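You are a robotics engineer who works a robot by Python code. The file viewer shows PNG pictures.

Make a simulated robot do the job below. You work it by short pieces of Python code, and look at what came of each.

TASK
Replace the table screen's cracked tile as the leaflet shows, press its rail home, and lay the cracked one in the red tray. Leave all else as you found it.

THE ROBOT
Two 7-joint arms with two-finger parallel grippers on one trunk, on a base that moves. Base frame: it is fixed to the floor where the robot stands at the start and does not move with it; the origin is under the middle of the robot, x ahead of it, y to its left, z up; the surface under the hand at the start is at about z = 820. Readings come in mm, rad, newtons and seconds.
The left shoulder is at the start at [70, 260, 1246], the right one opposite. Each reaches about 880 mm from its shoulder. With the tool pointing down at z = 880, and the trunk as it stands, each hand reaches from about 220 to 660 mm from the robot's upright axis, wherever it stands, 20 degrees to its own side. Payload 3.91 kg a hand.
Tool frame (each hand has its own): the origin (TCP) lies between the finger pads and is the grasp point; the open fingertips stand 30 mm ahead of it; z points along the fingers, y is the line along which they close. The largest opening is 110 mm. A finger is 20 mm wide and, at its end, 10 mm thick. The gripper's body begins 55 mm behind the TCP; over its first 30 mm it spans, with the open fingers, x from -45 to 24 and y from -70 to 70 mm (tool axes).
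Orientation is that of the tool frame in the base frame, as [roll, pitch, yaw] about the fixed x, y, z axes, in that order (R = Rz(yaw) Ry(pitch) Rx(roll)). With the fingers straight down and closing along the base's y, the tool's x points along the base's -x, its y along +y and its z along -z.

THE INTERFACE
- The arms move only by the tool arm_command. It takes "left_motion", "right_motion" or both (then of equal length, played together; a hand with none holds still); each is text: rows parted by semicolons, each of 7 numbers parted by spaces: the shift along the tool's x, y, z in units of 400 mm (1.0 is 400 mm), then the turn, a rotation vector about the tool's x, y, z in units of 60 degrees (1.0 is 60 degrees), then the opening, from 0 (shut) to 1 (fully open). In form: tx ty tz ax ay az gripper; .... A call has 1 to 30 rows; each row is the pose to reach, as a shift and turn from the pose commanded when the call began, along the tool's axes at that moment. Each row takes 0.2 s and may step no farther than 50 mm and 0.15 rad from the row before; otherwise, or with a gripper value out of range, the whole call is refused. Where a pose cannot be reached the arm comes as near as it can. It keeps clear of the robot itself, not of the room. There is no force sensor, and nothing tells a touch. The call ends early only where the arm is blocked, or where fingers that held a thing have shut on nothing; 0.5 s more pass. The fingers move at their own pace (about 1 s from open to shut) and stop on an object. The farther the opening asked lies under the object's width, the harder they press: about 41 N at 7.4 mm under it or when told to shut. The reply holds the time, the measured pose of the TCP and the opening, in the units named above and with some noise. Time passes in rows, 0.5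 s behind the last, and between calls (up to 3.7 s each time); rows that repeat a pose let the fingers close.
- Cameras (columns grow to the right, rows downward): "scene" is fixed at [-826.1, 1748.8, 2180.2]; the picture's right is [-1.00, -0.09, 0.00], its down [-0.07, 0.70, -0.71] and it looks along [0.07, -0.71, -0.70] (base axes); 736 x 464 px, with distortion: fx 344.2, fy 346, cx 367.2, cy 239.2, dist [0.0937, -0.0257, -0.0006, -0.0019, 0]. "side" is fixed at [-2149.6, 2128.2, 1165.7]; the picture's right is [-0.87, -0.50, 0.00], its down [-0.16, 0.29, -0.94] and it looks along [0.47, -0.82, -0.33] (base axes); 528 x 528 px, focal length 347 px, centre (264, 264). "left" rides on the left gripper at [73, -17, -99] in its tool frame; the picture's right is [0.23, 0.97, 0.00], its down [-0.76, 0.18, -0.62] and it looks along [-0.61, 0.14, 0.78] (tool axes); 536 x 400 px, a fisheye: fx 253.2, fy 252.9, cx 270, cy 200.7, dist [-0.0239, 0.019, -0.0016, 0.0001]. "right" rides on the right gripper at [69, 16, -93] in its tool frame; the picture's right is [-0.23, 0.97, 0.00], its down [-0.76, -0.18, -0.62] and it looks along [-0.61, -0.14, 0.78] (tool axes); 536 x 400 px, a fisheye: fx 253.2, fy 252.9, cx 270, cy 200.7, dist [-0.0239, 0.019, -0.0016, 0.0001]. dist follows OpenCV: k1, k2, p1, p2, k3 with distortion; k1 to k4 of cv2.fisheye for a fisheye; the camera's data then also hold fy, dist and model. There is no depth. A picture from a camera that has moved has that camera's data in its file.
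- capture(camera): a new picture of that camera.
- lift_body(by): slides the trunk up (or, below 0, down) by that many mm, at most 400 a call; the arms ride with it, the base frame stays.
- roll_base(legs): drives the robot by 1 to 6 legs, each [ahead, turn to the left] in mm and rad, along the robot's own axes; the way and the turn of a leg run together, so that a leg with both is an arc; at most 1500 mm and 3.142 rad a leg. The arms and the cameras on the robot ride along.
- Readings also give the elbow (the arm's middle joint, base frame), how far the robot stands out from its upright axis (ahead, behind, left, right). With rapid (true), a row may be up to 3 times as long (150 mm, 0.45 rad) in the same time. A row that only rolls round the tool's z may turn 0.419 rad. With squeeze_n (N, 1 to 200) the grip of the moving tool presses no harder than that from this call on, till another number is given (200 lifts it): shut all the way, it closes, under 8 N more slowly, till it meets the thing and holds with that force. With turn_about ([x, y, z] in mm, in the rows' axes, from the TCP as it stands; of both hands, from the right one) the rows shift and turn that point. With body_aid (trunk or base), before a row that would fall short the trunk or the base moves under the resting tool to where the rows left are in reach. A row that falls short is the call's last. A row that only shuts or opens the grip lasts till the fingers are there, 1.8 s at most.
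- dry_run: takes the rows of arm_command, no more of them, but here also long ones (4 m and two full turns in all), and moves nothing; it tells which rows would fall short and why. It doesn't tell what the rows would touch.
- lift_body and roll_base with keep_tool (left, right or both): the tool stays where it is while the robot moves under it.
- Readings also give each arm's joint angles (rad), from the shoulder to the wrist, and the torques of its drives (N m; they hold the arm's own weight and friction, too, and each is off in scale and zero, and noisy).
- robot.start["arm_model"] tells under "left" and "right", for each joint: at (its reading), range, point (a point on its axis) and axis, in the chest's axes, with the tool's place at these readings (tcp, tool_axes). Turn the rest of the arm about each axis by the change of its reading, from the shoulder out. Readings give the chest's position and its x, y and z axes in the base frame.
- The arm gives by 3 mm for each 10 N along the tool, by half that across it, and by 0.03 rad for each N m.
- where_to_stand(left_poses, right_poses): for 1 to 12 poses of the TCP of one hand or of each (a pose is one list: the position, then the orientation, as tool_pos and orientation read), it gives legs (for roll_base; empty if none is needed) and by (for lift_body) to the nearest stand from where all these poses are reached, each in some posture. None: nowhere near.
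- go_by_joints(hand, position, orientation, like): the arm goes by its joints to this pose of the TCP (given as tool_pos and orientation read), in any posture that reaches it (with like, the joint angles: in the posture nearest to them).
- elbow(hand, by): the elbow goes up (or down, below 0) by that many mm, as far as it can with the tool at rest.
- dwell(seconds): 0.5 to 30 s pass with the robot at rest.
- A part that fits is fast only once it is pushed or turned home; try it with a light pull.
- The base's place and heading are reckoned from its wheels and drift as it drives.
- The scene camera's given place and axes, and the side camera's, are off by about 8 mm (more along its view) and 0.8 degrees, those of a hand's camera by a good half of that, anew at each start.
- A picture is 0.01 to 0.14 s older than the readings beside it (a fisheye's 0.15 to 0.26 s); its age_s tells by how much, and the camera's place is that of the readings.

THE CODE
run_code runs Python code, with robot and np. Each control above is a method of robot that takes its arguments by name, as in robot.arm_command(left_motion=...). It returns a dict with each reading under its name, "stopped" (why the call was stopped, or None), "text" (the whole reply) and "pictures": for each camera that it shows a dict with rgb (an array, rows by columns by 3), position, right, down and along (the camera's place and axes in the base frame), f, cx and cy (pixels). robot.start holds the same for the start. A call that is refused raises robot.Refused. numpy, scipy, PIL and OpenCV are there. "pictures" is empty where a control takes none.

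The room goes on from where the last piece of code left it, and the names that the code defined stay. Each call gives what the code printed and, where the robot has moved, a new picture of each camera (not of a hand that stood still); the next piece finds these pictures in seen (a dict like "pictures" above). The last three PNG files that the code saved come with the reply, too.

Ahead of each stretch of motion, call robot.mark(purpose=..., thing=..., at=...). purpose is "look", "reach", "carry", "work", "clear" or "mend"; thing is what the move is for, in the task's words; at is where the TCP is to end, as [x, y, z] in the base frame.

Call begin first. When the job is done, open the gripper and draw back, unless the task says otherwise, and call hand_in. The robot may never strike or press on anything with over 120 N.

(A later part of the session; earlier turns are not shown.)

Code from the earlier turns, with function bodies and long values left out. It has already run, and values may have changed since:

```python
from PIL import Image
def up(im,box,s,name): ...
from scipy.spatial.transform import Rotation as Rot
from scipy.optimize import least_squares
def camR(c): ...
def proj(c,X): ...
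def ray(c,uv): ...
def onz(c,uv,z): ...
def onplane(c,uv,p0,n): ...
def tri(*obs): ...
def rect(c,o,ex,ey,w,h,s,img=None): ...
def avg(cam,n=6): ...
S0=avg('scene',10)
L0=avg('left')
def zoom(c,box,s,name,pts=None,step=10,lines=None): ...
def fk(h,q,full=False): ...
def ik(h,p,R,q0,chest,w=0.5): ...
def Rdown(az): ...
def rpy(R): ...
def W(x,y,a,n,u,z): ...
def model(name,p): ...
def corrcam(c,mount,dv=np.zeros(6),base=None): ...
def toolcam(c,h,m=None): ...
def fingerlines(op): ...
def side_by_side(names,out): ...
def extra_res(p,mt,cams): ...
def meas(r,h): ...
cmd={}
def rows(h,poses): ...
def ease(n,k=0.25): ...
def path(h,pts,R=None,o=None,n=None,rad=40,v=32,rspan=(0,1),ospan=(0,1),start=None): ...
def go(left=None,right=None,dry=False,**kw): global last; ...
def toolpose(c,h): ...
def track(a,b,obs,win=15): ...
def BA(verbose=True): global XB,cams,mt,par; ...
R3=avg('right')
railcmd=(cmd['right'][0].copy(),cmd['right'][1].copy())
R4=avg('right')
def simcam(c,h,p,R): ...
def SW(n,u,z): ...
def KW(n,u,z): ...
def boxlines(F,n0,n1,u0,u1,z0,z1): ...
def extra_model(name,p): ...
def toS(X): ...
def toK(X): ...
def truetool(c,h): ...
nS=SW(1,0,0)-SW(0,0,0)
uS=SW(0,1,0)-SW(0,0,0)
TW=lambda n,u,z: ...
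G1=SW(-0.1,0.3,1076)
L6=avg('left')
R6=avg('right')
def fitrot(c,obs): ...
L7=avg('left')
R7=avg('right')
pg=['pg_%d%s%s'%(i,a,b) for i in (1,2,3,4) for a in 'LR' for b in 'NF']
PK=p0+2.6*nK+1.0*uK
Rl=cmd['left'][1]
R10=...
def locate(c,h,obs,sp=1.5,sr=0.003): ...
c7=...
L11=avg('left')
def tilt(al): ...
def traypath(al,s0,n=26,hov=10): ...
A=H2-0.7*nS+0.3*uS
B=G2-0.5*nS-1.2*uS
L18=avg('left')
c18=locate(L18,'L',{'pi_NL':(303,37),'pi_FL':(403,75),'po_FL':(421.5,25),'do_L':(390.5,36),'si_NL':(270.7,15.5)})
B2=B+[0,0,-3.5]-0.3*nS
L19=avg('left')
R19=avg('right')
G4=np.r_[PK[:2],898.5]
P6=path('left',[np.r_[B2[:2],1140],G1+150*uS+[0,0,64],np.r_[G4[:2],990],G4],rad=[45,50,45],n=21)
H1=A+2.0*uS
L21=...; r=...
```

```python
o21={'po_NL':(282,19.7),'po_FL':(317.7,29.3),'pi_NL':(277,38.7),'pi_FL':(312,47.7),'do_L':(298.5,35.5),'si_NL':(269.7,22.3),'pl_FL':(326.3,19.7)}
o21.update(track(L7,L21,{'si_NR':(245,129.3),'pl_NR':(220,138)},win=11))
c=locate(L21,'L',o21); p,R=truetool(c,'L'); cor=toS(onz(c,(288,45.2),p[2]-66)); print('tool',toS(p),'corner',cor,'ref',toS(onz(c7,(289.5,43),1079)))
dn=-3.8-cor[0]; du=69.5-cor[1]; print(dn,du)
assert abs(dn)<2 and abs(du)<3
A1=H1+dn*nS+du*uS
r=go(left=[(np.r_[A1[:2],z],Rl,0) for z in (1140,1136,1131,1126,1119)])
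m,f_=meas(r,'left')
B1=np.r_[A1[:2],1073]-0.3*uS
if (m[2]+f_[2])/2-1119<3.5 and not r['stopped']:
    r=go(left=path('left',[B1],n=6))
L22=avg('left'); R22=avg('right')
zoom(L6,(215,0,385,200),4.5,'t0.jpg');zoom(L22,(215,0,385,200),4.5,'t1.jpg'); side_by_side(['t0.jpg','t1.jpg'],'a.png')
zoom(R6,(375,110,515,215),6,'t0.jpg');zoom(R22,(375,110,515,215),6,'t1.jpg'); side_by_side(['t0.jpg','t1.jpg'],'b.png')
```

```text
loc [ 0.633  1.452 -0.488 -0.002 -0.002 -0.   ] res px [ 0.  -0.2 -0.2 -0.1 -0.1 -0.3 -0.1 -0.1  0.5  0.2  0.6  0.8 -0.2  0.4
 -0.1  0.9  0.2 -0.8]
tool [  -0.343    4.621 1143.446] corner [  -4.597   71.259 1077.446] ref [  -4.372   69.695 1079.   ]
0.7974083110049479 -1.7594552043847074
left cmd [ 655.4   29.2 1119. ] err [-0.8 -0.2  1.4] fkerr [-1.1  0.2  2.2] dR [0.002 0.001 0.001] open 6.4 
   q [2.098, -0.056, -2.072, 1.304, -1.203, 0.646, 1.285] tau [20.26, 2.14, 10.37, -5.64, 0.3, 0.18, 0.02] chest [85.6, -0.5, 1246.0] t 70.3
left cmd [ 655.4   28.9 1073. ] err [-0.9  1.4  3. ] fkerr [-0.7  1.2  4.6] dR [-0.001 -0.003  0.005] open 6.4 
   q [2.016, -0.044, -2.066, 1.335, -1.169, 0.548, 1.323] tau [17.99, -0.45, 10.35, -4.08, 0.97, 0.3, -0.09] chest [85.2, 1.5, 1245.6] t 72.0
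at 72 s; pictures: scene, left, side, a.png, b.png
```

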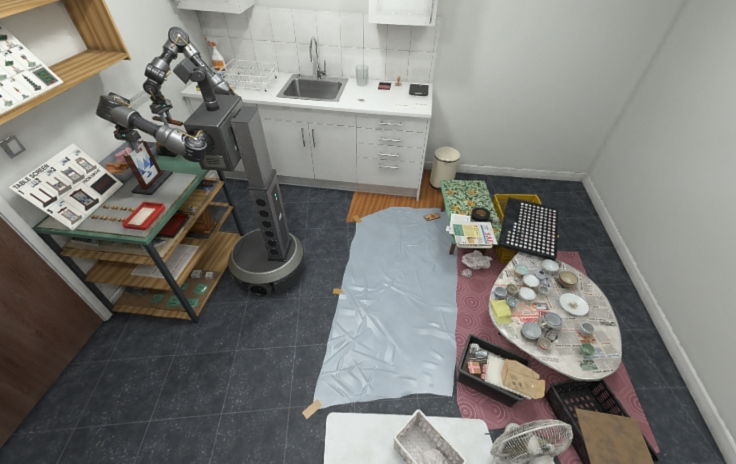

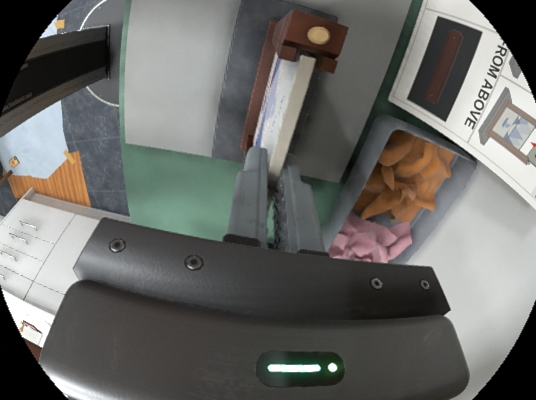

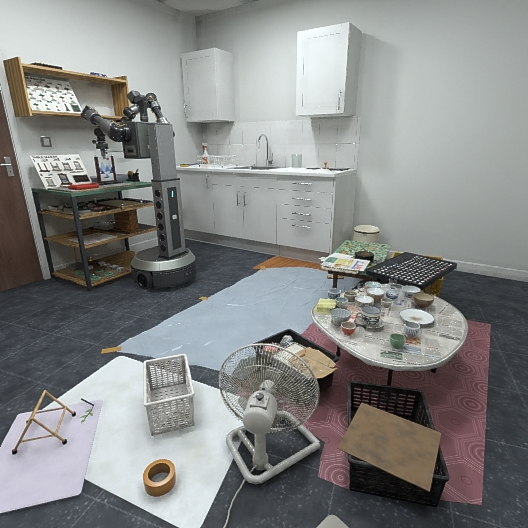

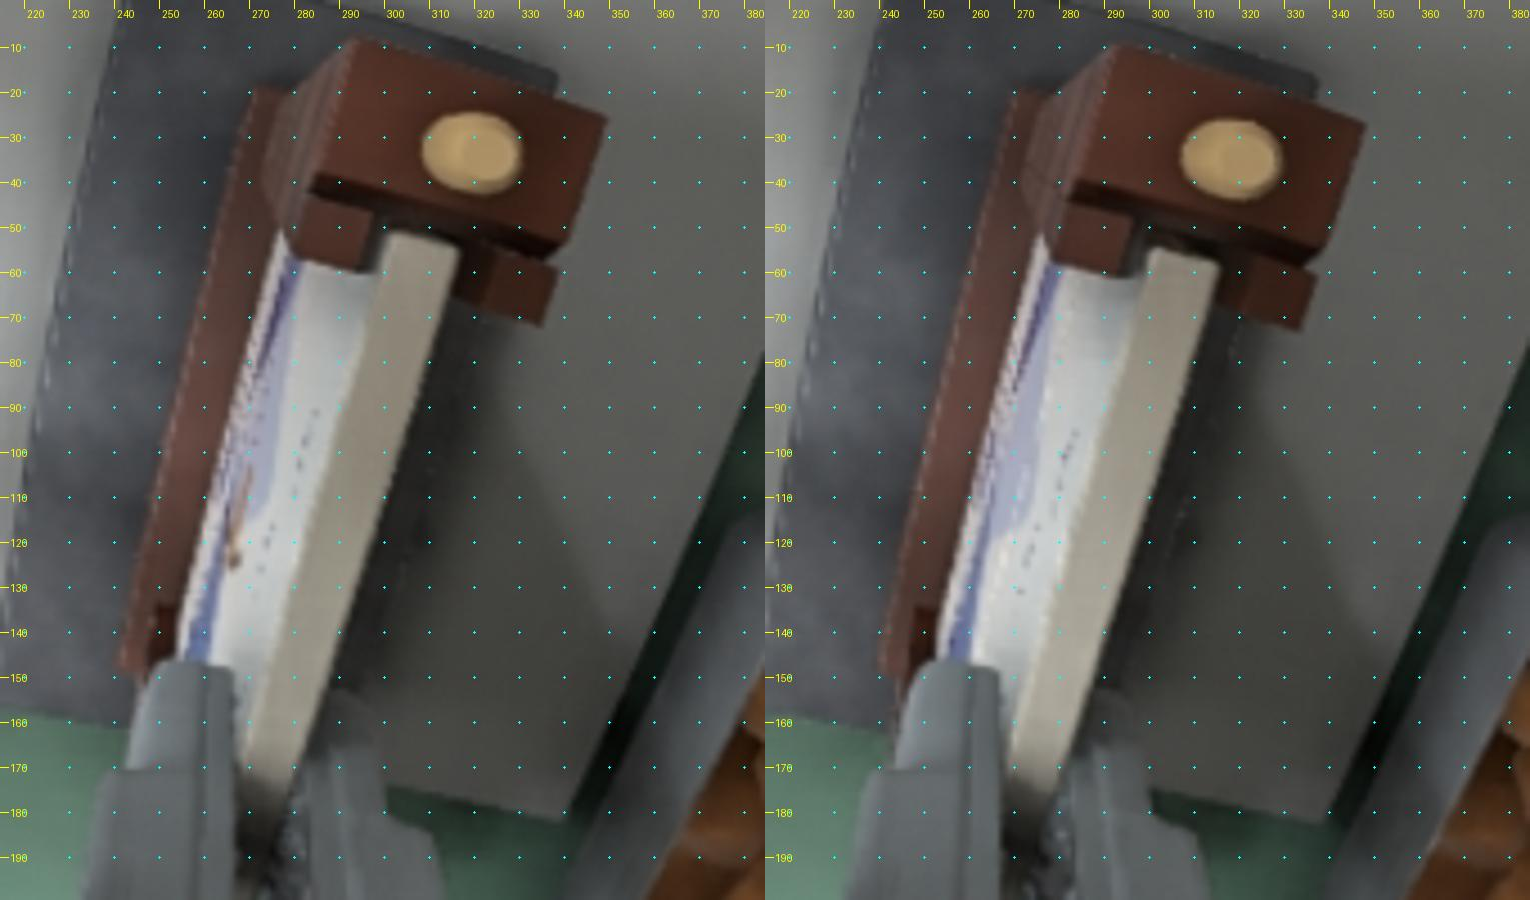

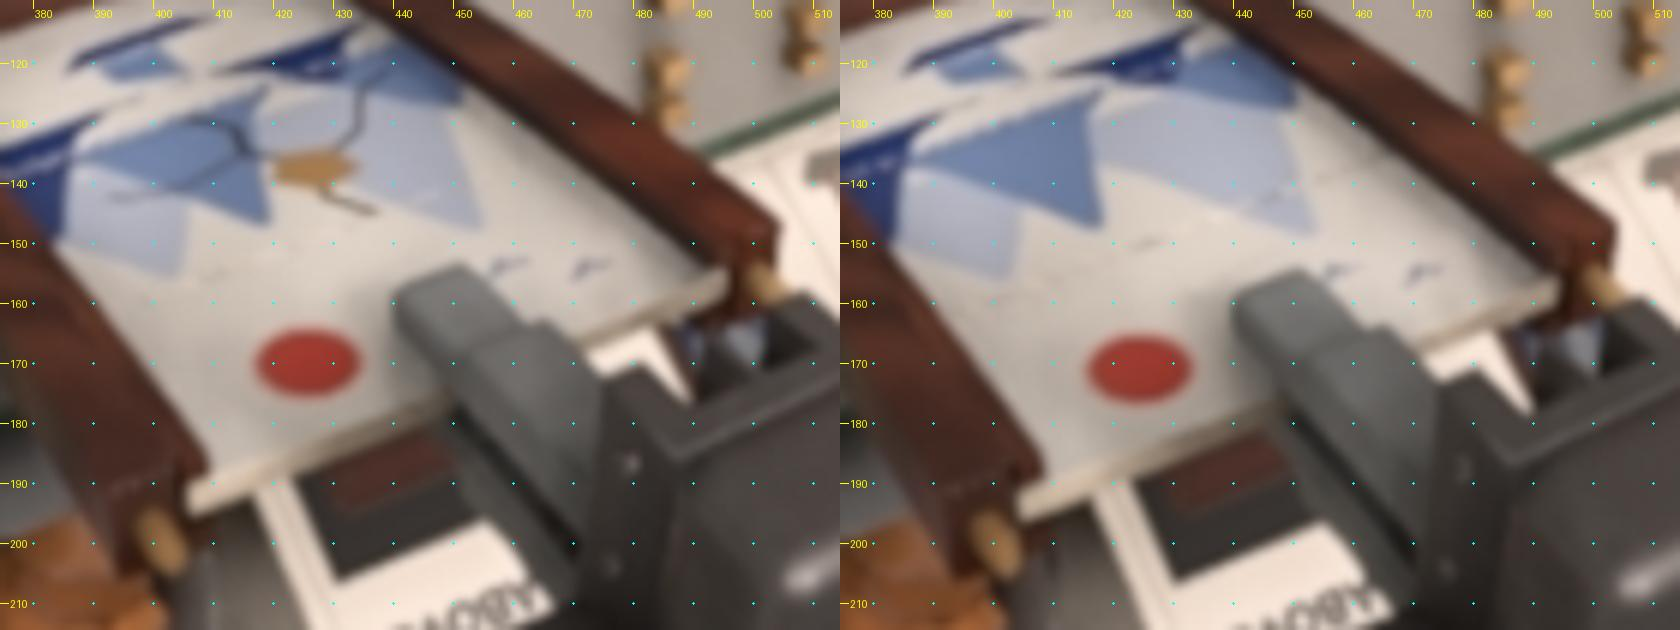

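```python
HOME_L=np.array([535,280,1150.]); RHL=Rdown(180)
print(proj(simcam(L0,'L',HOME_L,RHL),[model(k,par) for k in('rt_NL','rt_NR','rt_FL','rt_FR','pl_NL','pl_NR')]))
robot.mark(purpose='clear',thing="top tile",at=(B1+[0,0,3]).round(1).tolist())
r=go(left=[(B1+[0,0.7,1.5],Rl,28),(B1+[0,1,3],Rl,28)])
Gr,Rr=railcmd
Pl=path('left',[np.r_[B1[0],B1[1]+1,1140],HOME_L],RHL,60,n=17,rad=28,rspan=(0.17,1),ospan=(0.2,0.8)); Pl+=[Pl[-1]]*5
Pr=[(cmd['right'][0],cmd['right'][1],0)]*5+path('right',[Gr+[0,0,70],Gr+[0,0,17]],Rr,n=17,rad=28,rspan=(0,0.8))
print([(int(np.linalg.norm((a[0]-b[0])[:2]))) for a,b in zip(Pl,Pr)]); print([toS(p[0]).round(0).tolist() for p in Pr[-7:]])
robot.mark(purpose='carry',thing="table screen's rail",at=Gr.tolist())
if r['left_opening']>20:
    r=go(Pl,Pr)
    L23=avg('left'); R23=avg('right')
    zoom(R4,(165,0,335,200),4.5,'t0.jpg');zoom(R23,(165,0,335,200),4.5,'t1.jpg'); side_by_side(['t0.jpg','t1.jpg'],'a.png')
    zoom(L23,(0,90,170,260),6,'b.png')
```

```text
[[100.204 215.868]
 [ -7.118 179.67 ]
 [103.844 231.942]
 [ -1.364 194.335]
 [183.841 103.984]
 [ 73.982  87.283]]
left cmd [ 655.4   29.9 1076. ] err [-1.7 -2.6  1.2] fkerr [-2.1 -2.   1. ] dR [-0.001 -0.001  0.005] open 28.3 
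   q [2.016, -0.042, -2.063, 1.342, -1.169, 0.546, 1.326] tau [20.76, 3.02, 9.49, -5.15, -0.2, 0.01, -0.01] chest [85.5, -0.3, 1245.3] t 73.0
[224, 224, 224, 226, 237, 246, 252, 256, 257, 259, 264, 271, 279, 288, 292, 292, 288, 280, 278, 278, 278, 278]
[[-25.0, -34.0, 1159.0], [-13.0, -18.0, 1157.0], [-4.0, -5.0, 1148.0], [-0.0, -0.0, 1131.0], [-0.0, -0.0, 1117.0], [-0.0, -0.0, 1108.0], [-0.0, -0.0, 1103.0]]
left cmd [ 535.  280. 1150.] err [-0.9 -0.5  1.1] fkerr [-1.1 -0.7  1.8] dR [ 0.     0.005 -0.002] open 60.3 
   q [2.33, 0.674, -2.063, 2.093, -1.3, 0.51, 2.911] tau [14.22, -5.16, 10.07, -4.64, -0.19, -0.02, 0.01] chest [85.5, -0.5, 1245.0] t 77.8
right cmd [ 655.3   28.9 1103. ] err [-1.7 -0.7 -0.5] fkerr [-2.1 -0.9 -1.2] dR [ 0.     0.004 -0.001] open 25.3 
   q [2.107, -0.222, -2.199, 1.203, -1.035, 0.75, -1.62] tau [20.57, 8.55, 5.5, -6.05, 0.0, 0.11, 0.02] chest [85.5, -0.5, 1245.0] t 77.8
at 78 s; pictures: scene, right, left, side, a.png, b.png
```

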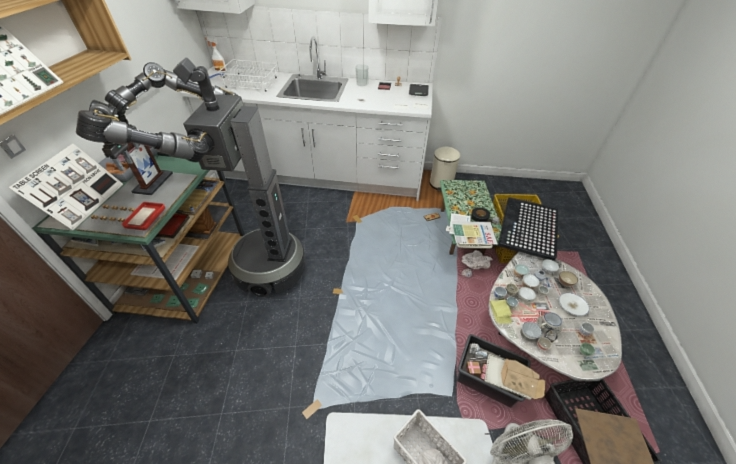

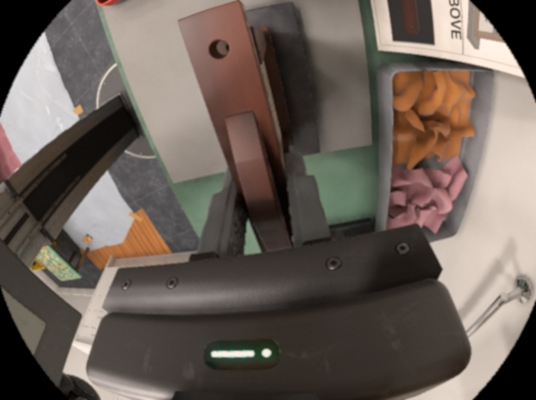

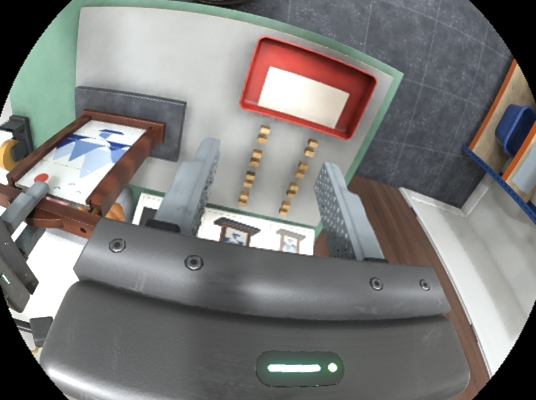

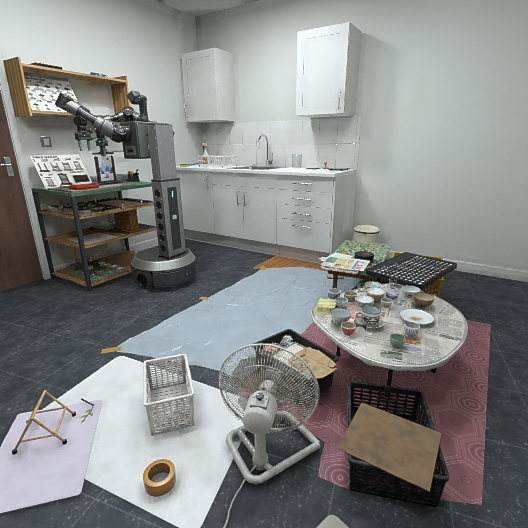

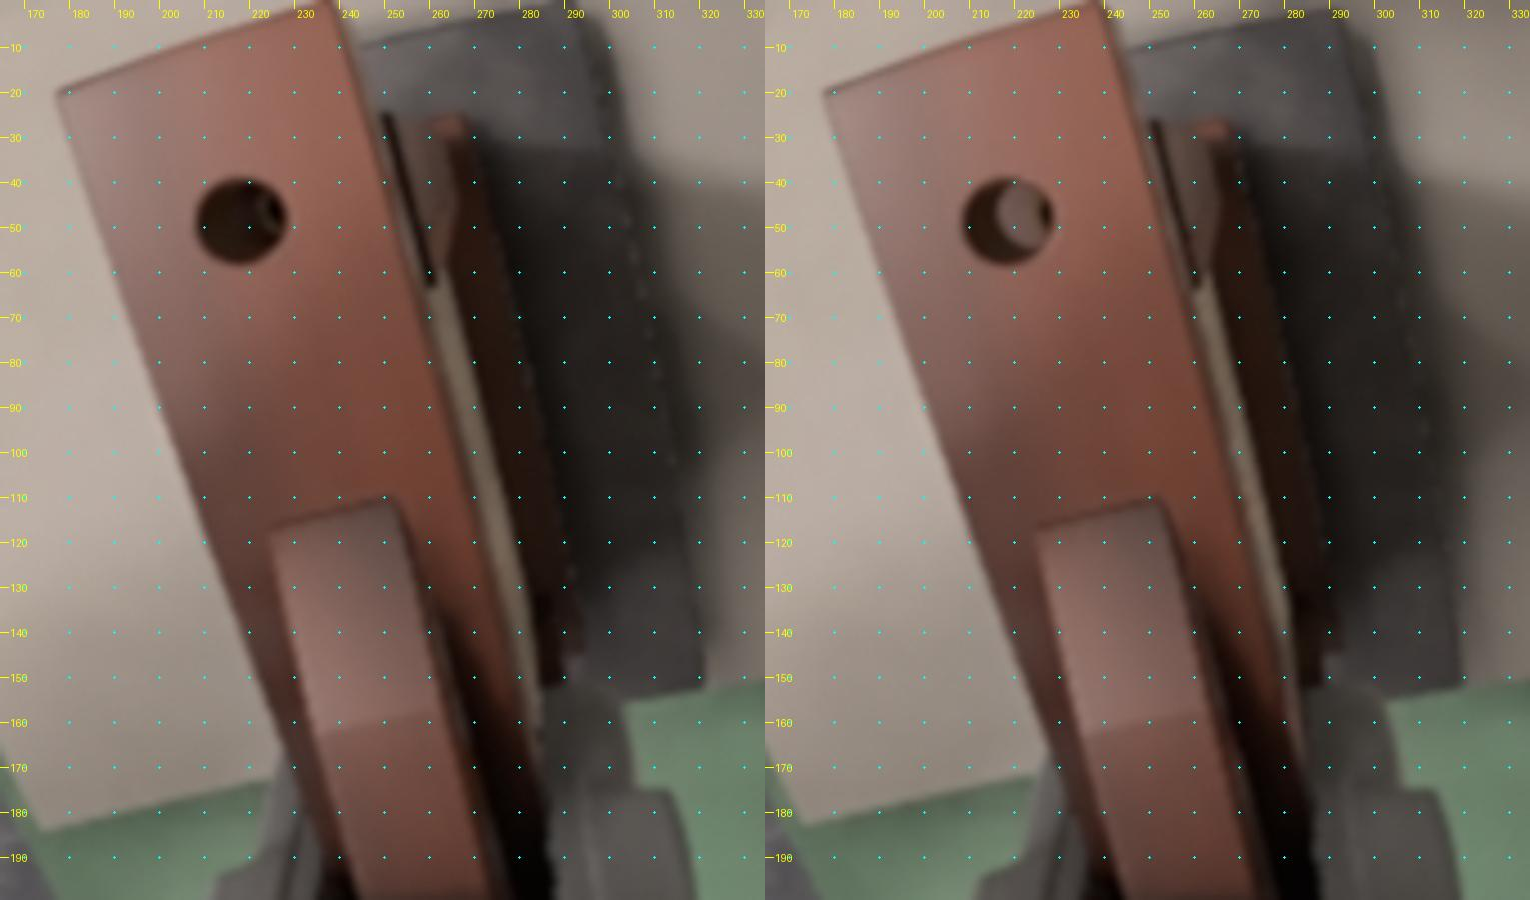

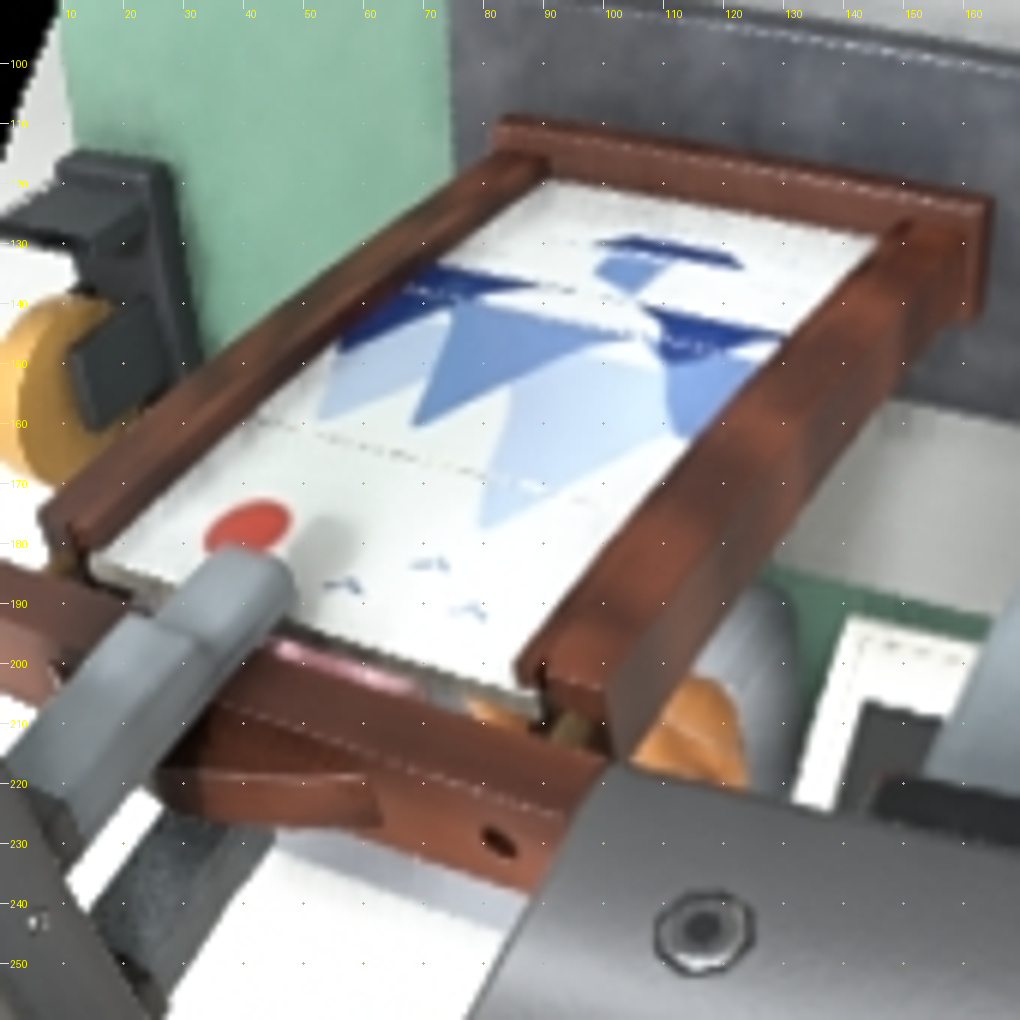

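```python
def gam(c): 
    c=dict(c); c['rgb']=(255*np.clip(c['rgb']/140.,0,1)**0.7).astype(np.uint8); return c
zoom(gam(R3),(200,10,285,80),7,'t2.jpg');zoom(gam(R4),(200,10,285,80),7,'t0.jpg');zoom(gam(R23),(200,10,285,80),7,'t1.jpg'); side_by_side(['t2.jpg','t0.jpg','t1.jpg'],'a.png')
c4=corrcam(R4,mt['R'])
F={'a':((251,25),1067),'b':((261,63),1067),'c':((267,25),859),'d':((321,152),846),'e':((173.5,184),832),'f':((373,144),832),'g':((379,49),835),'h':((98,5),860),'i':((292,144),859)}
def relpose(Rx):
    t=track(gam(R4),gam(Rx),{k:v[0] for k,v in F.items()},win=9); print({k:np.round(np.array(t[k])-F[k][0],1).tolist() for k in t})
    X=[onz(c4,*F[k]) for k in t]
    f=lambda x:np.r_[((proj(corrcam(c4,np.zeros(6),x),X)-np.array(list(t.values())))/0.3).ravel(),x[:2]/3,x[2]/30,x[3:]/0.006]
    s=least_squares(f,np.zeros(6),loss='soft_l1',x_scale=np.r_[1,1,1,.002,.002,.002]); print(s.x,(0.3*s.fun[:-6]).round(1))
    c=corrcam(c4,np.zeros(6),s.x); p,R=truetool(c,'R'); p4,R4_=truetool(c4,'R')
    for x in (79,-79): print('hole shift',toS(p+R@[x,0,16])-toS(p4+R4_@[x,0,16]))
relpose(R23)
```

```text
{'a': [0.8, 1.7], 'b': [-0.3, -0.2], 'c': [0.0, 1.3], 'd': [-1.3, -0.1], 'e': [-0.6, -1.3], 'f': [-2.7, 0.4], 'g': [-1.5, 1.5], 'h': [2.4, -0.5], 'i': [-1.4, 0.1]}
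[ 0.114  0.191  5.28   0.004 -0.001  0.009] [-0.2 -0.3  0.2  0.3 -0.  -0.1 -0.4  0.1  0.1  0.   0.6  0.  -0.2  0.1
  0.   0.   0.1 -0.3]
hole shift [0.237 0.451 5.256]
hole shift [1.684 0.453 4.676]
at 78 s; pictures: a.png
```

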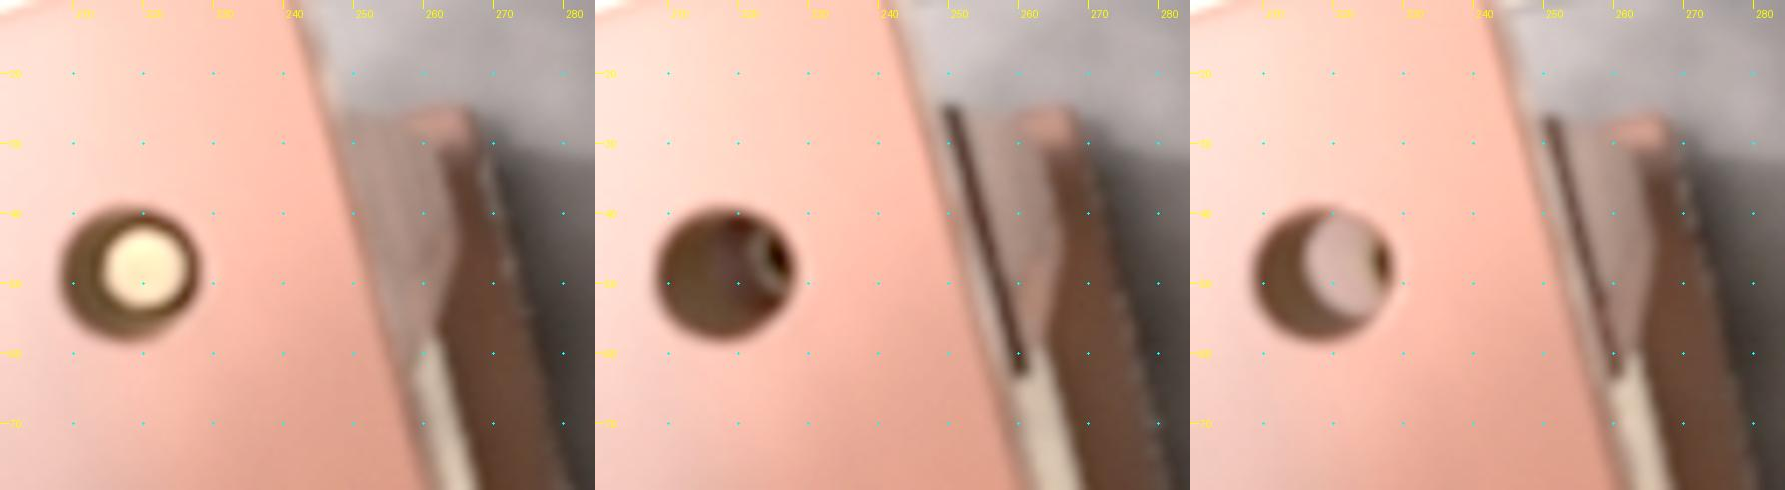

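```python
Rr2=Rot.from_rotvec([-0.002,0,-0.007]).as_matrix()@Rr
Gr2=Gr-0.7*nS-0.35*uS
r=go(right=[(Gr2+[0,0,z],Rr2,0) for z in (15,12,9,6,3)])
L24=avg('left'); R24=avg('right')
zoom(R3,(200,10,285,80),7,'t2.jpg');zoom(R24,(200,10,285,80),7,'t1.jpg'); side_by_side(['t2.jpg','t1.jpg'],'a.png')
zoom(L24,(0,150,140,250),7,'b.png')
```

```text
right cmd [ 654.6   28.6 1089. ] err [ 0.7 -1.1  0.3] fkerr [-0.7 -1.5 -0.3] dR [0.002 0.002 0.006] open 25.3 
   q [2.084, -0.216, -2.199, 1.215, -1.025, 0.721, -1.611] tau [19.54, 6.82, 5.28, -4.99, -0.01, 0.46, 0.06] chest [86.0, -0.2, 1245.0] t 79.2
at 79 s; pictures: scene, right, side, a.png, b.png
```

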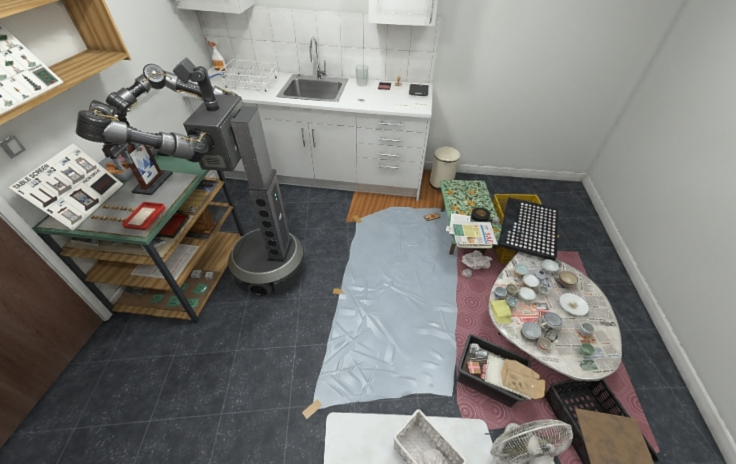

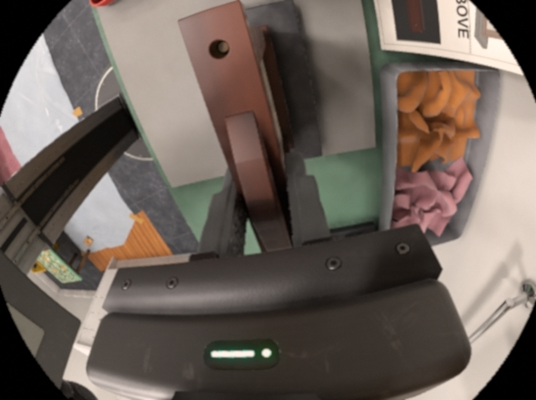

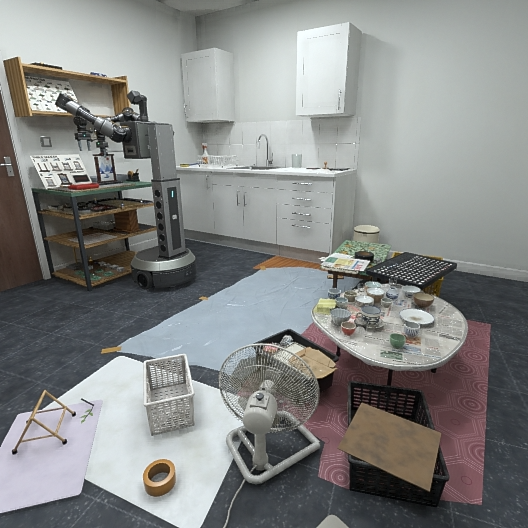

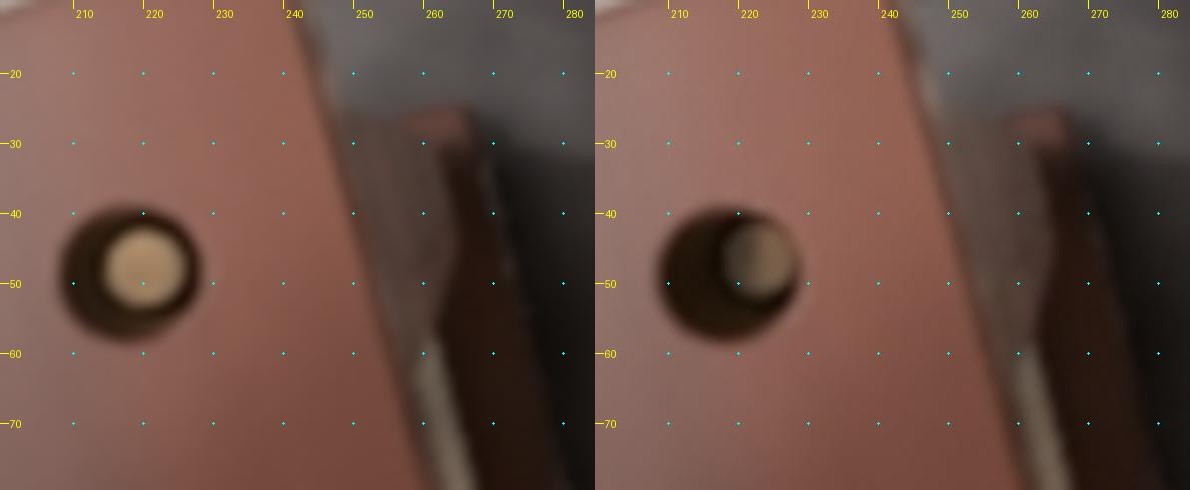

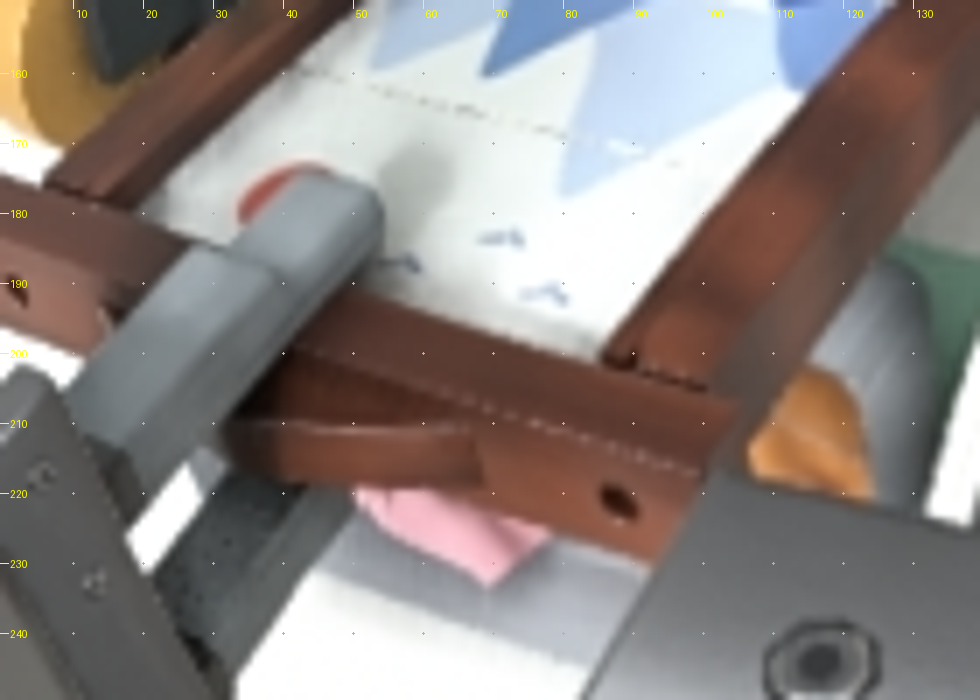

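```python
def force(h,r,tau0):
    q=np.array(r[h+'_joint angles']); J=np.zeros((6,7)); p0,R0_=fk(h,q)
    for i in range(7):
        d=np.zeros(7); d[i]=1e-5; p,R=fk(h,q+d); J[:3,i]=(p-p0)/1e-5/1000; J[3:,i]=Rot.from_matrix(R@R0_.T).as_rotvec()/1e-5
    dt=np.array(r[h+'_joint torques'])-tau0
    return np.linalg.lstsq(J[:3].T,dt,rcond=None)[0]
tau0=np.array([20.4,8.1,5.3,-5.8,0.02,0.1,0.01])
robot.mark(purpose='work',thing="table screen's rail",at=Gr2.round(1).tolist())
r=go(right=[(Gr2+[0,0,z],Rr2,0) for z in (0,-3,-6,-9)])
print('force by hand',force('right',r,tau0))
L25=avg('left'); R25=avg('right')
zoom(R3,(170,10,285,130),6,'t2.jpg');zoom(R25,(170,10,285,130),6,'t1.jpg'); side_by_side(['t2.jpg','t1.jpg'],'a.png')
zoom(L25,(0,150,140,250),7,'b.png')
```

```text
right cmd [ 654.6   28.6 1077. ] err [ 0.3 -0.2  7. ] fkerr [0.8 0.2 8.5] dR [-0.001 -0.     0.008] open 25.3 
   q [2.075, -0.222, -2.206, 1.204, -1.021, 0.717, -1.613] tau [10.31, 4.12, 3.75, -0.93, 0.17, 0.51, 0.17] chest [84.8, 0.6, 1245.1] t 80.3
force by hand [ -3.6    1.08 -19.14]
at 80 s; pictures: scene, right, side, a.png, b.png
```

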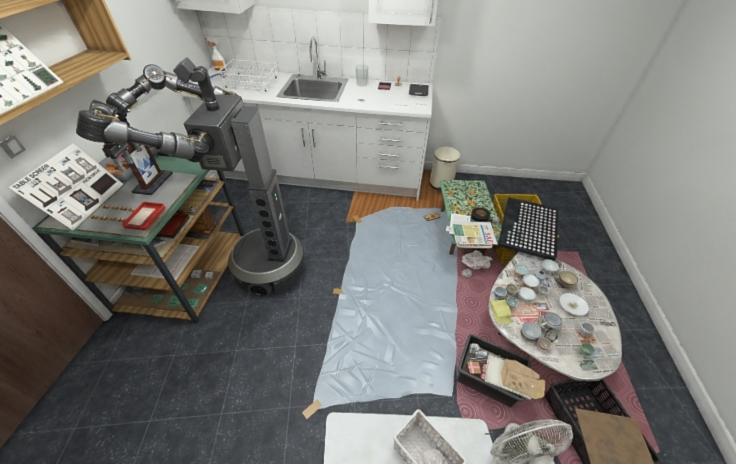

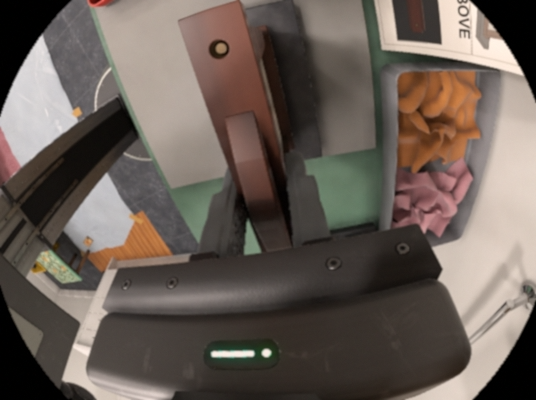

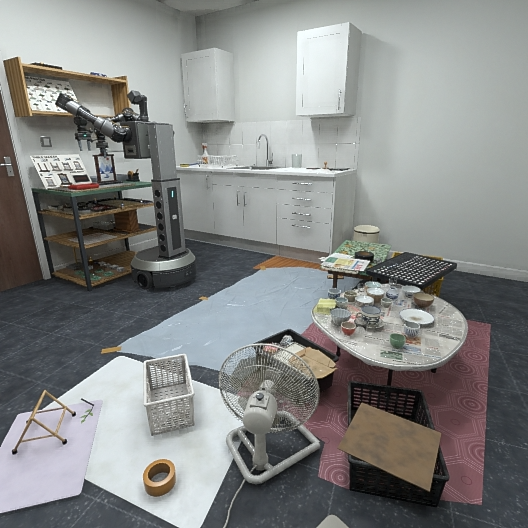

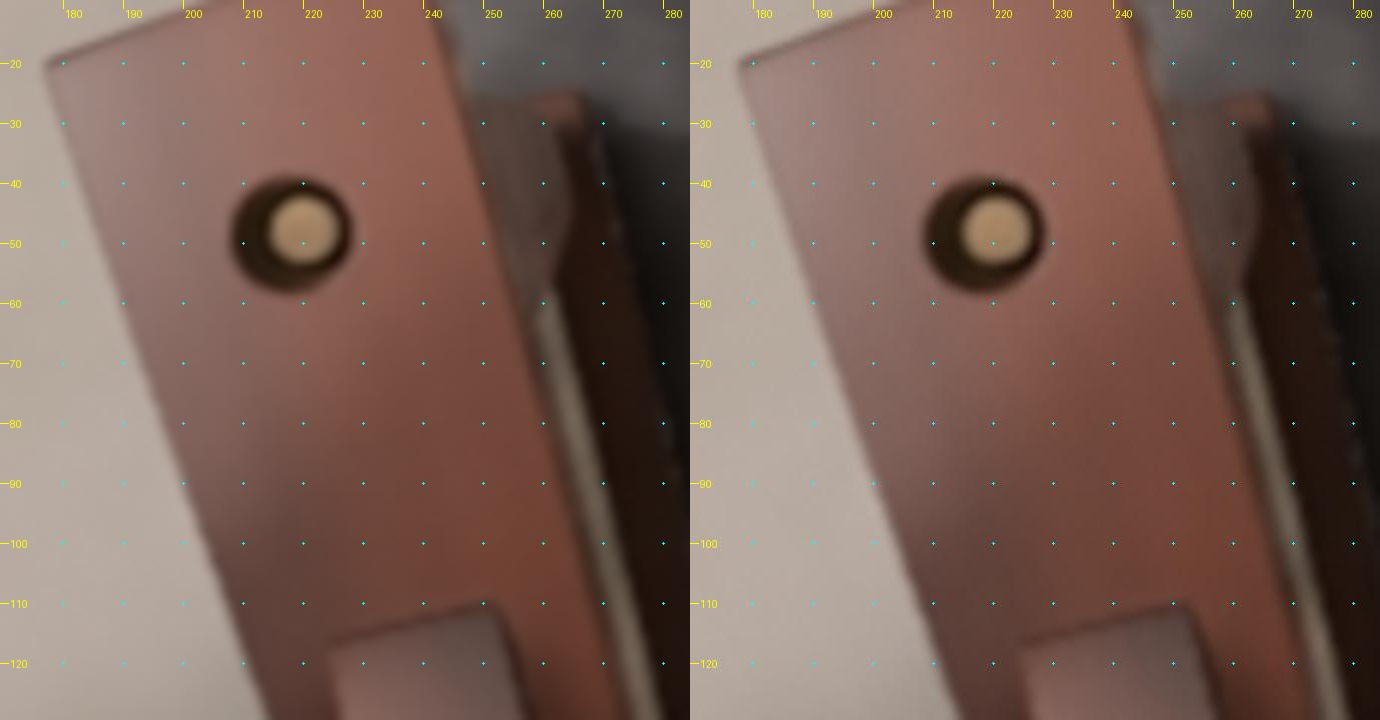

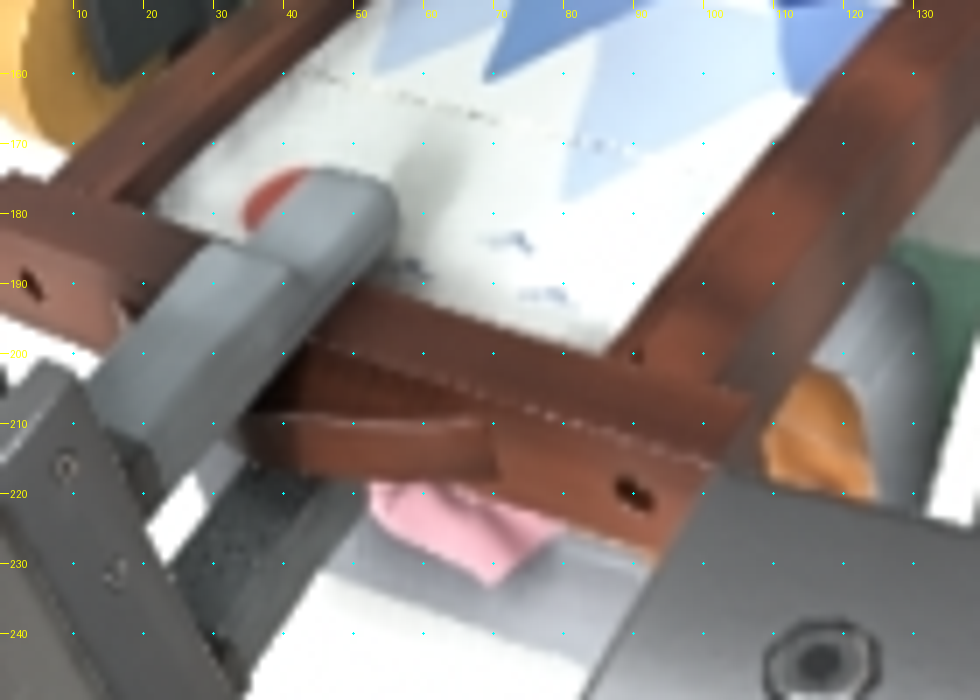

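```python
r=go(right=[(Gr2+[0,0,z],Rr2,0) for z in (-4,0,1.2,2.2)])
print('force by hand',force('right',r,tau0))
L26=avg('left'); R26=avg('right')
for i,x in enumerate((R3,R24,R25,R26)): zoom(x,(200,30,240,70),10,'t%d.jpg'%i)
side_by_side(['t%d.jpg'%i for i in range(4)],'a.png')
def dow(c):
    im=c['rgb'][36:62,204:233].astype(float); g=im[...,1]; Y,X=np.mgrid[36:62,204:233]
    m=(np.hypot(X-218.3,Y-48.5)<9); w=np.clip((g-45)/50,0,1)*m; return round((w*X).sum()/w.sum(),2),round((w*Y).sum()/w.sum(),2),round(w.sum(),1)
print([dow(x) for x in (R3,R24,R25,R26)])
pts={'hoL':(90,220),'hoR':(4,190),'crest':(70,211),'peak':(69,160)}
for x in (L24,L26):
    t=track(L25,x,pts,win=9); print({k:np.round(np.array(t[k])-pts[k],2).tolist() for k in t})
zoom(L26,(0,150,140,250),7,'b.png')
```

```text
right cmd [ 654.6   28.6 1088.2] err [ 0.3 -0.2 -4.2] fkerr [ 0.3 -2.6 -2.5] dR [-0.001 -0.     0.008] open 25.3 
   q [2.08, -0.218, -2.201, 1.216, -1.023, 0.712, -1.607] tau [22.51, 7.13, 6.26, -5.68, 0.12, 0.56, 0.02] chest [86.4, -1.5, 1244.9] t 81.2
force by hand [-3.123  0.797  4.575]
[(np.float64(220.17), np.float64(47.81), np.float64(97.3)), (np.float64(223.93), np.float64(46.64), np.float64(39.2)), (np.float64(220.57), np.float64(47.83), np.float64(97.9)), (np.float64(220.57), np.float64(47.83), np.float64(98.7))]
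{'hoL': [-2.1, 1.23], 'hoR': [-2.71, 0.76], 'crest': [-2.41, 1.28], 'peak': [-0.68, -0.14]}
{'hoL': [-0.67, -0.46], 'hoR': [-0.56, -0.28], 'crest': [-0.52, -0.05], 'peak': [-0.67, -0.25]}
at 81 s; pictures: scene, side, a.png, b.png
```

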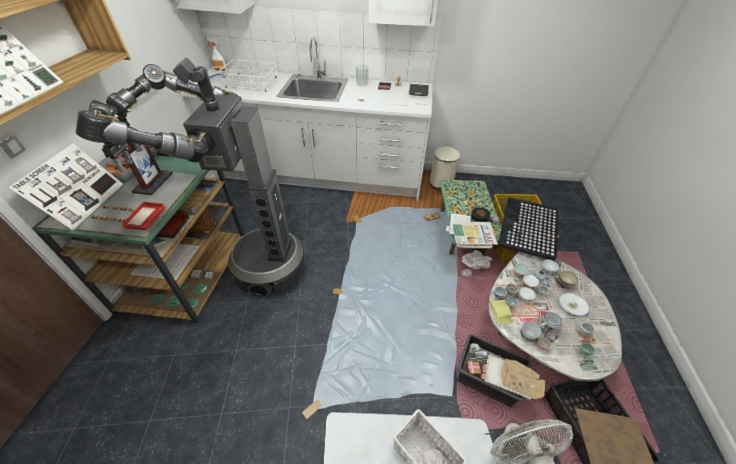

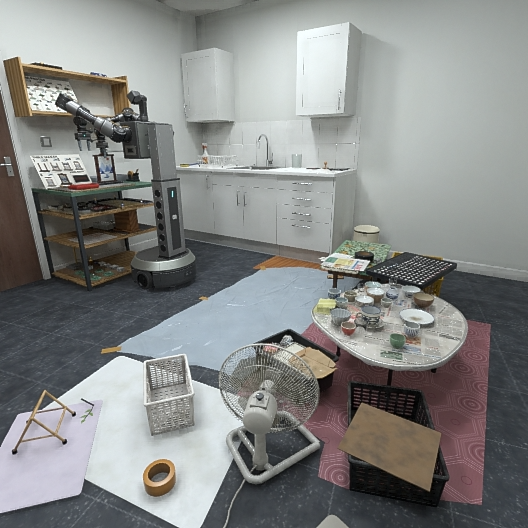

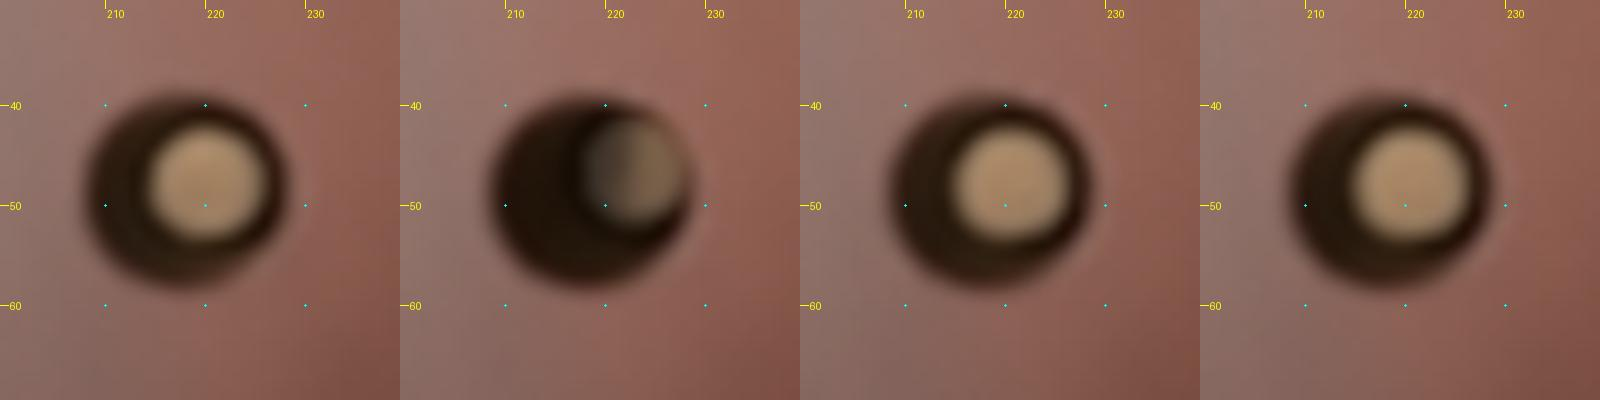

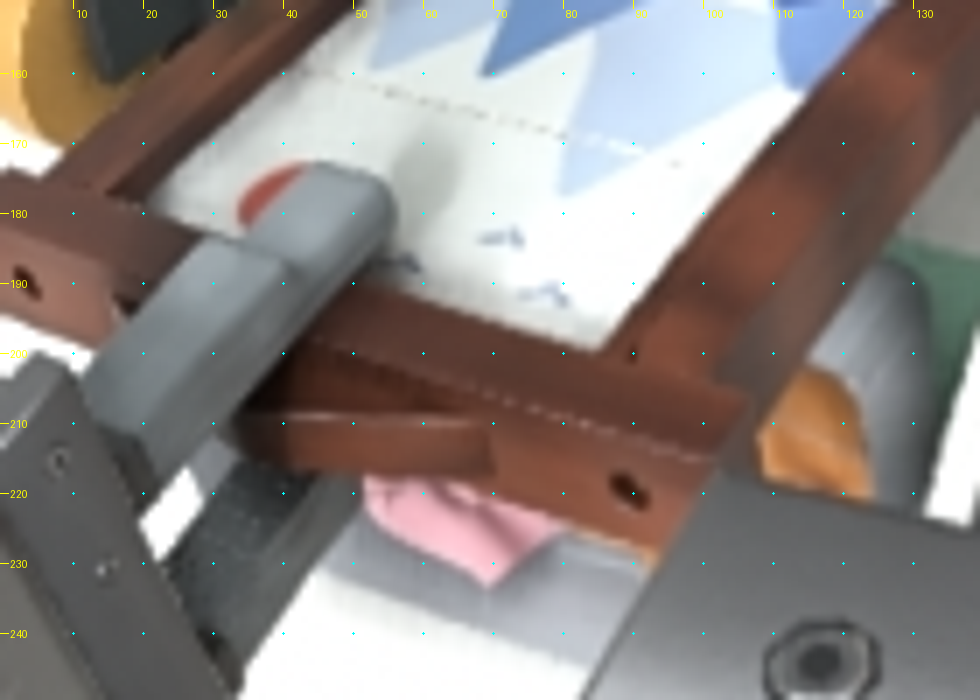

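```python
END=np.array([515,-130,1170.])
robot.mark(purpose='clear',thing="table screen's rail",at=END.tolist())
r=go(right=[(Gr2+[0,0,-0.5],Rr2,0),(Gr2+[0,0,-0.5],Rr2,60)])
if r['right_opening']>50:
    r=go(right=path('right',[Gr2+[0,0,78],END],Rdown(150),o=80,n=15,rad=22,rspan=(0.25,1),ospan=(0.2,0.7)))
L27=avg('left'); R27=avg('right'); S27=avg('scene'); D27=avg('side')
cL=corrcam(L27,mt['L']); cR=corrcam(R27,mt['R'])
Image.fromarray(np.hstack([rect(c,SW(-12,110,1120),-uS,(0,0,-1),220,290,2.6) for c in(cams['L0'],cL,cR)])).save('a.png')
up(S0['rgb'],(0,120,250,330),3.4,'t0.jpg'); up(S27['rgb'],(0,120,250,330),3.4,'t1.jpg'); side_by_side(['t0.jpg','t1.jpg'],'b.png')
zoom(cL,(0,20,400,250),3.5,'c.png',step=50,pts=[model(k,par) for k in ['pl_NL','pl_NR','pl_FL','ho_L','ho_R']+pg],lines=boxlines(KW,-166,-43,-98,99,860,860))
```

```text
right cmd [ 654.6   28.6 1085.5] err [-1.3 -0.8 -0.9] fkerr [-1.9 -2.5 -1.2] dR [-0.001  0.002  0.008] open 60.2 
   q [2.077, -0.216, -2.197, 1.222, -1.023, 0.709, -1.604] tau [20.33, 8.11, 5.36, -5.84, 0.05, 0.01, -0.02] chest [86.0, -1.8, 1245.1] t 82.2
right cmd [ 515. -130. 1170.] err [ 0.7 -1.4  0.2] fkerr [-0.7 -0.6 -0.8] dR [ 0.004 -0.001  0.   ] open 80.2 
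   q [2.482, 0.271, -2.173, 2.093, -0.862, 0.609, -2.414] tau [14.91, 3.11, 5.68, -5.25, -0.05, 0.17, 0.0] chest [85.4, -0.1, 1244.9] t 85.7
at 86 s; pictures: scene, right, side, a.png, b.png, c.png
```

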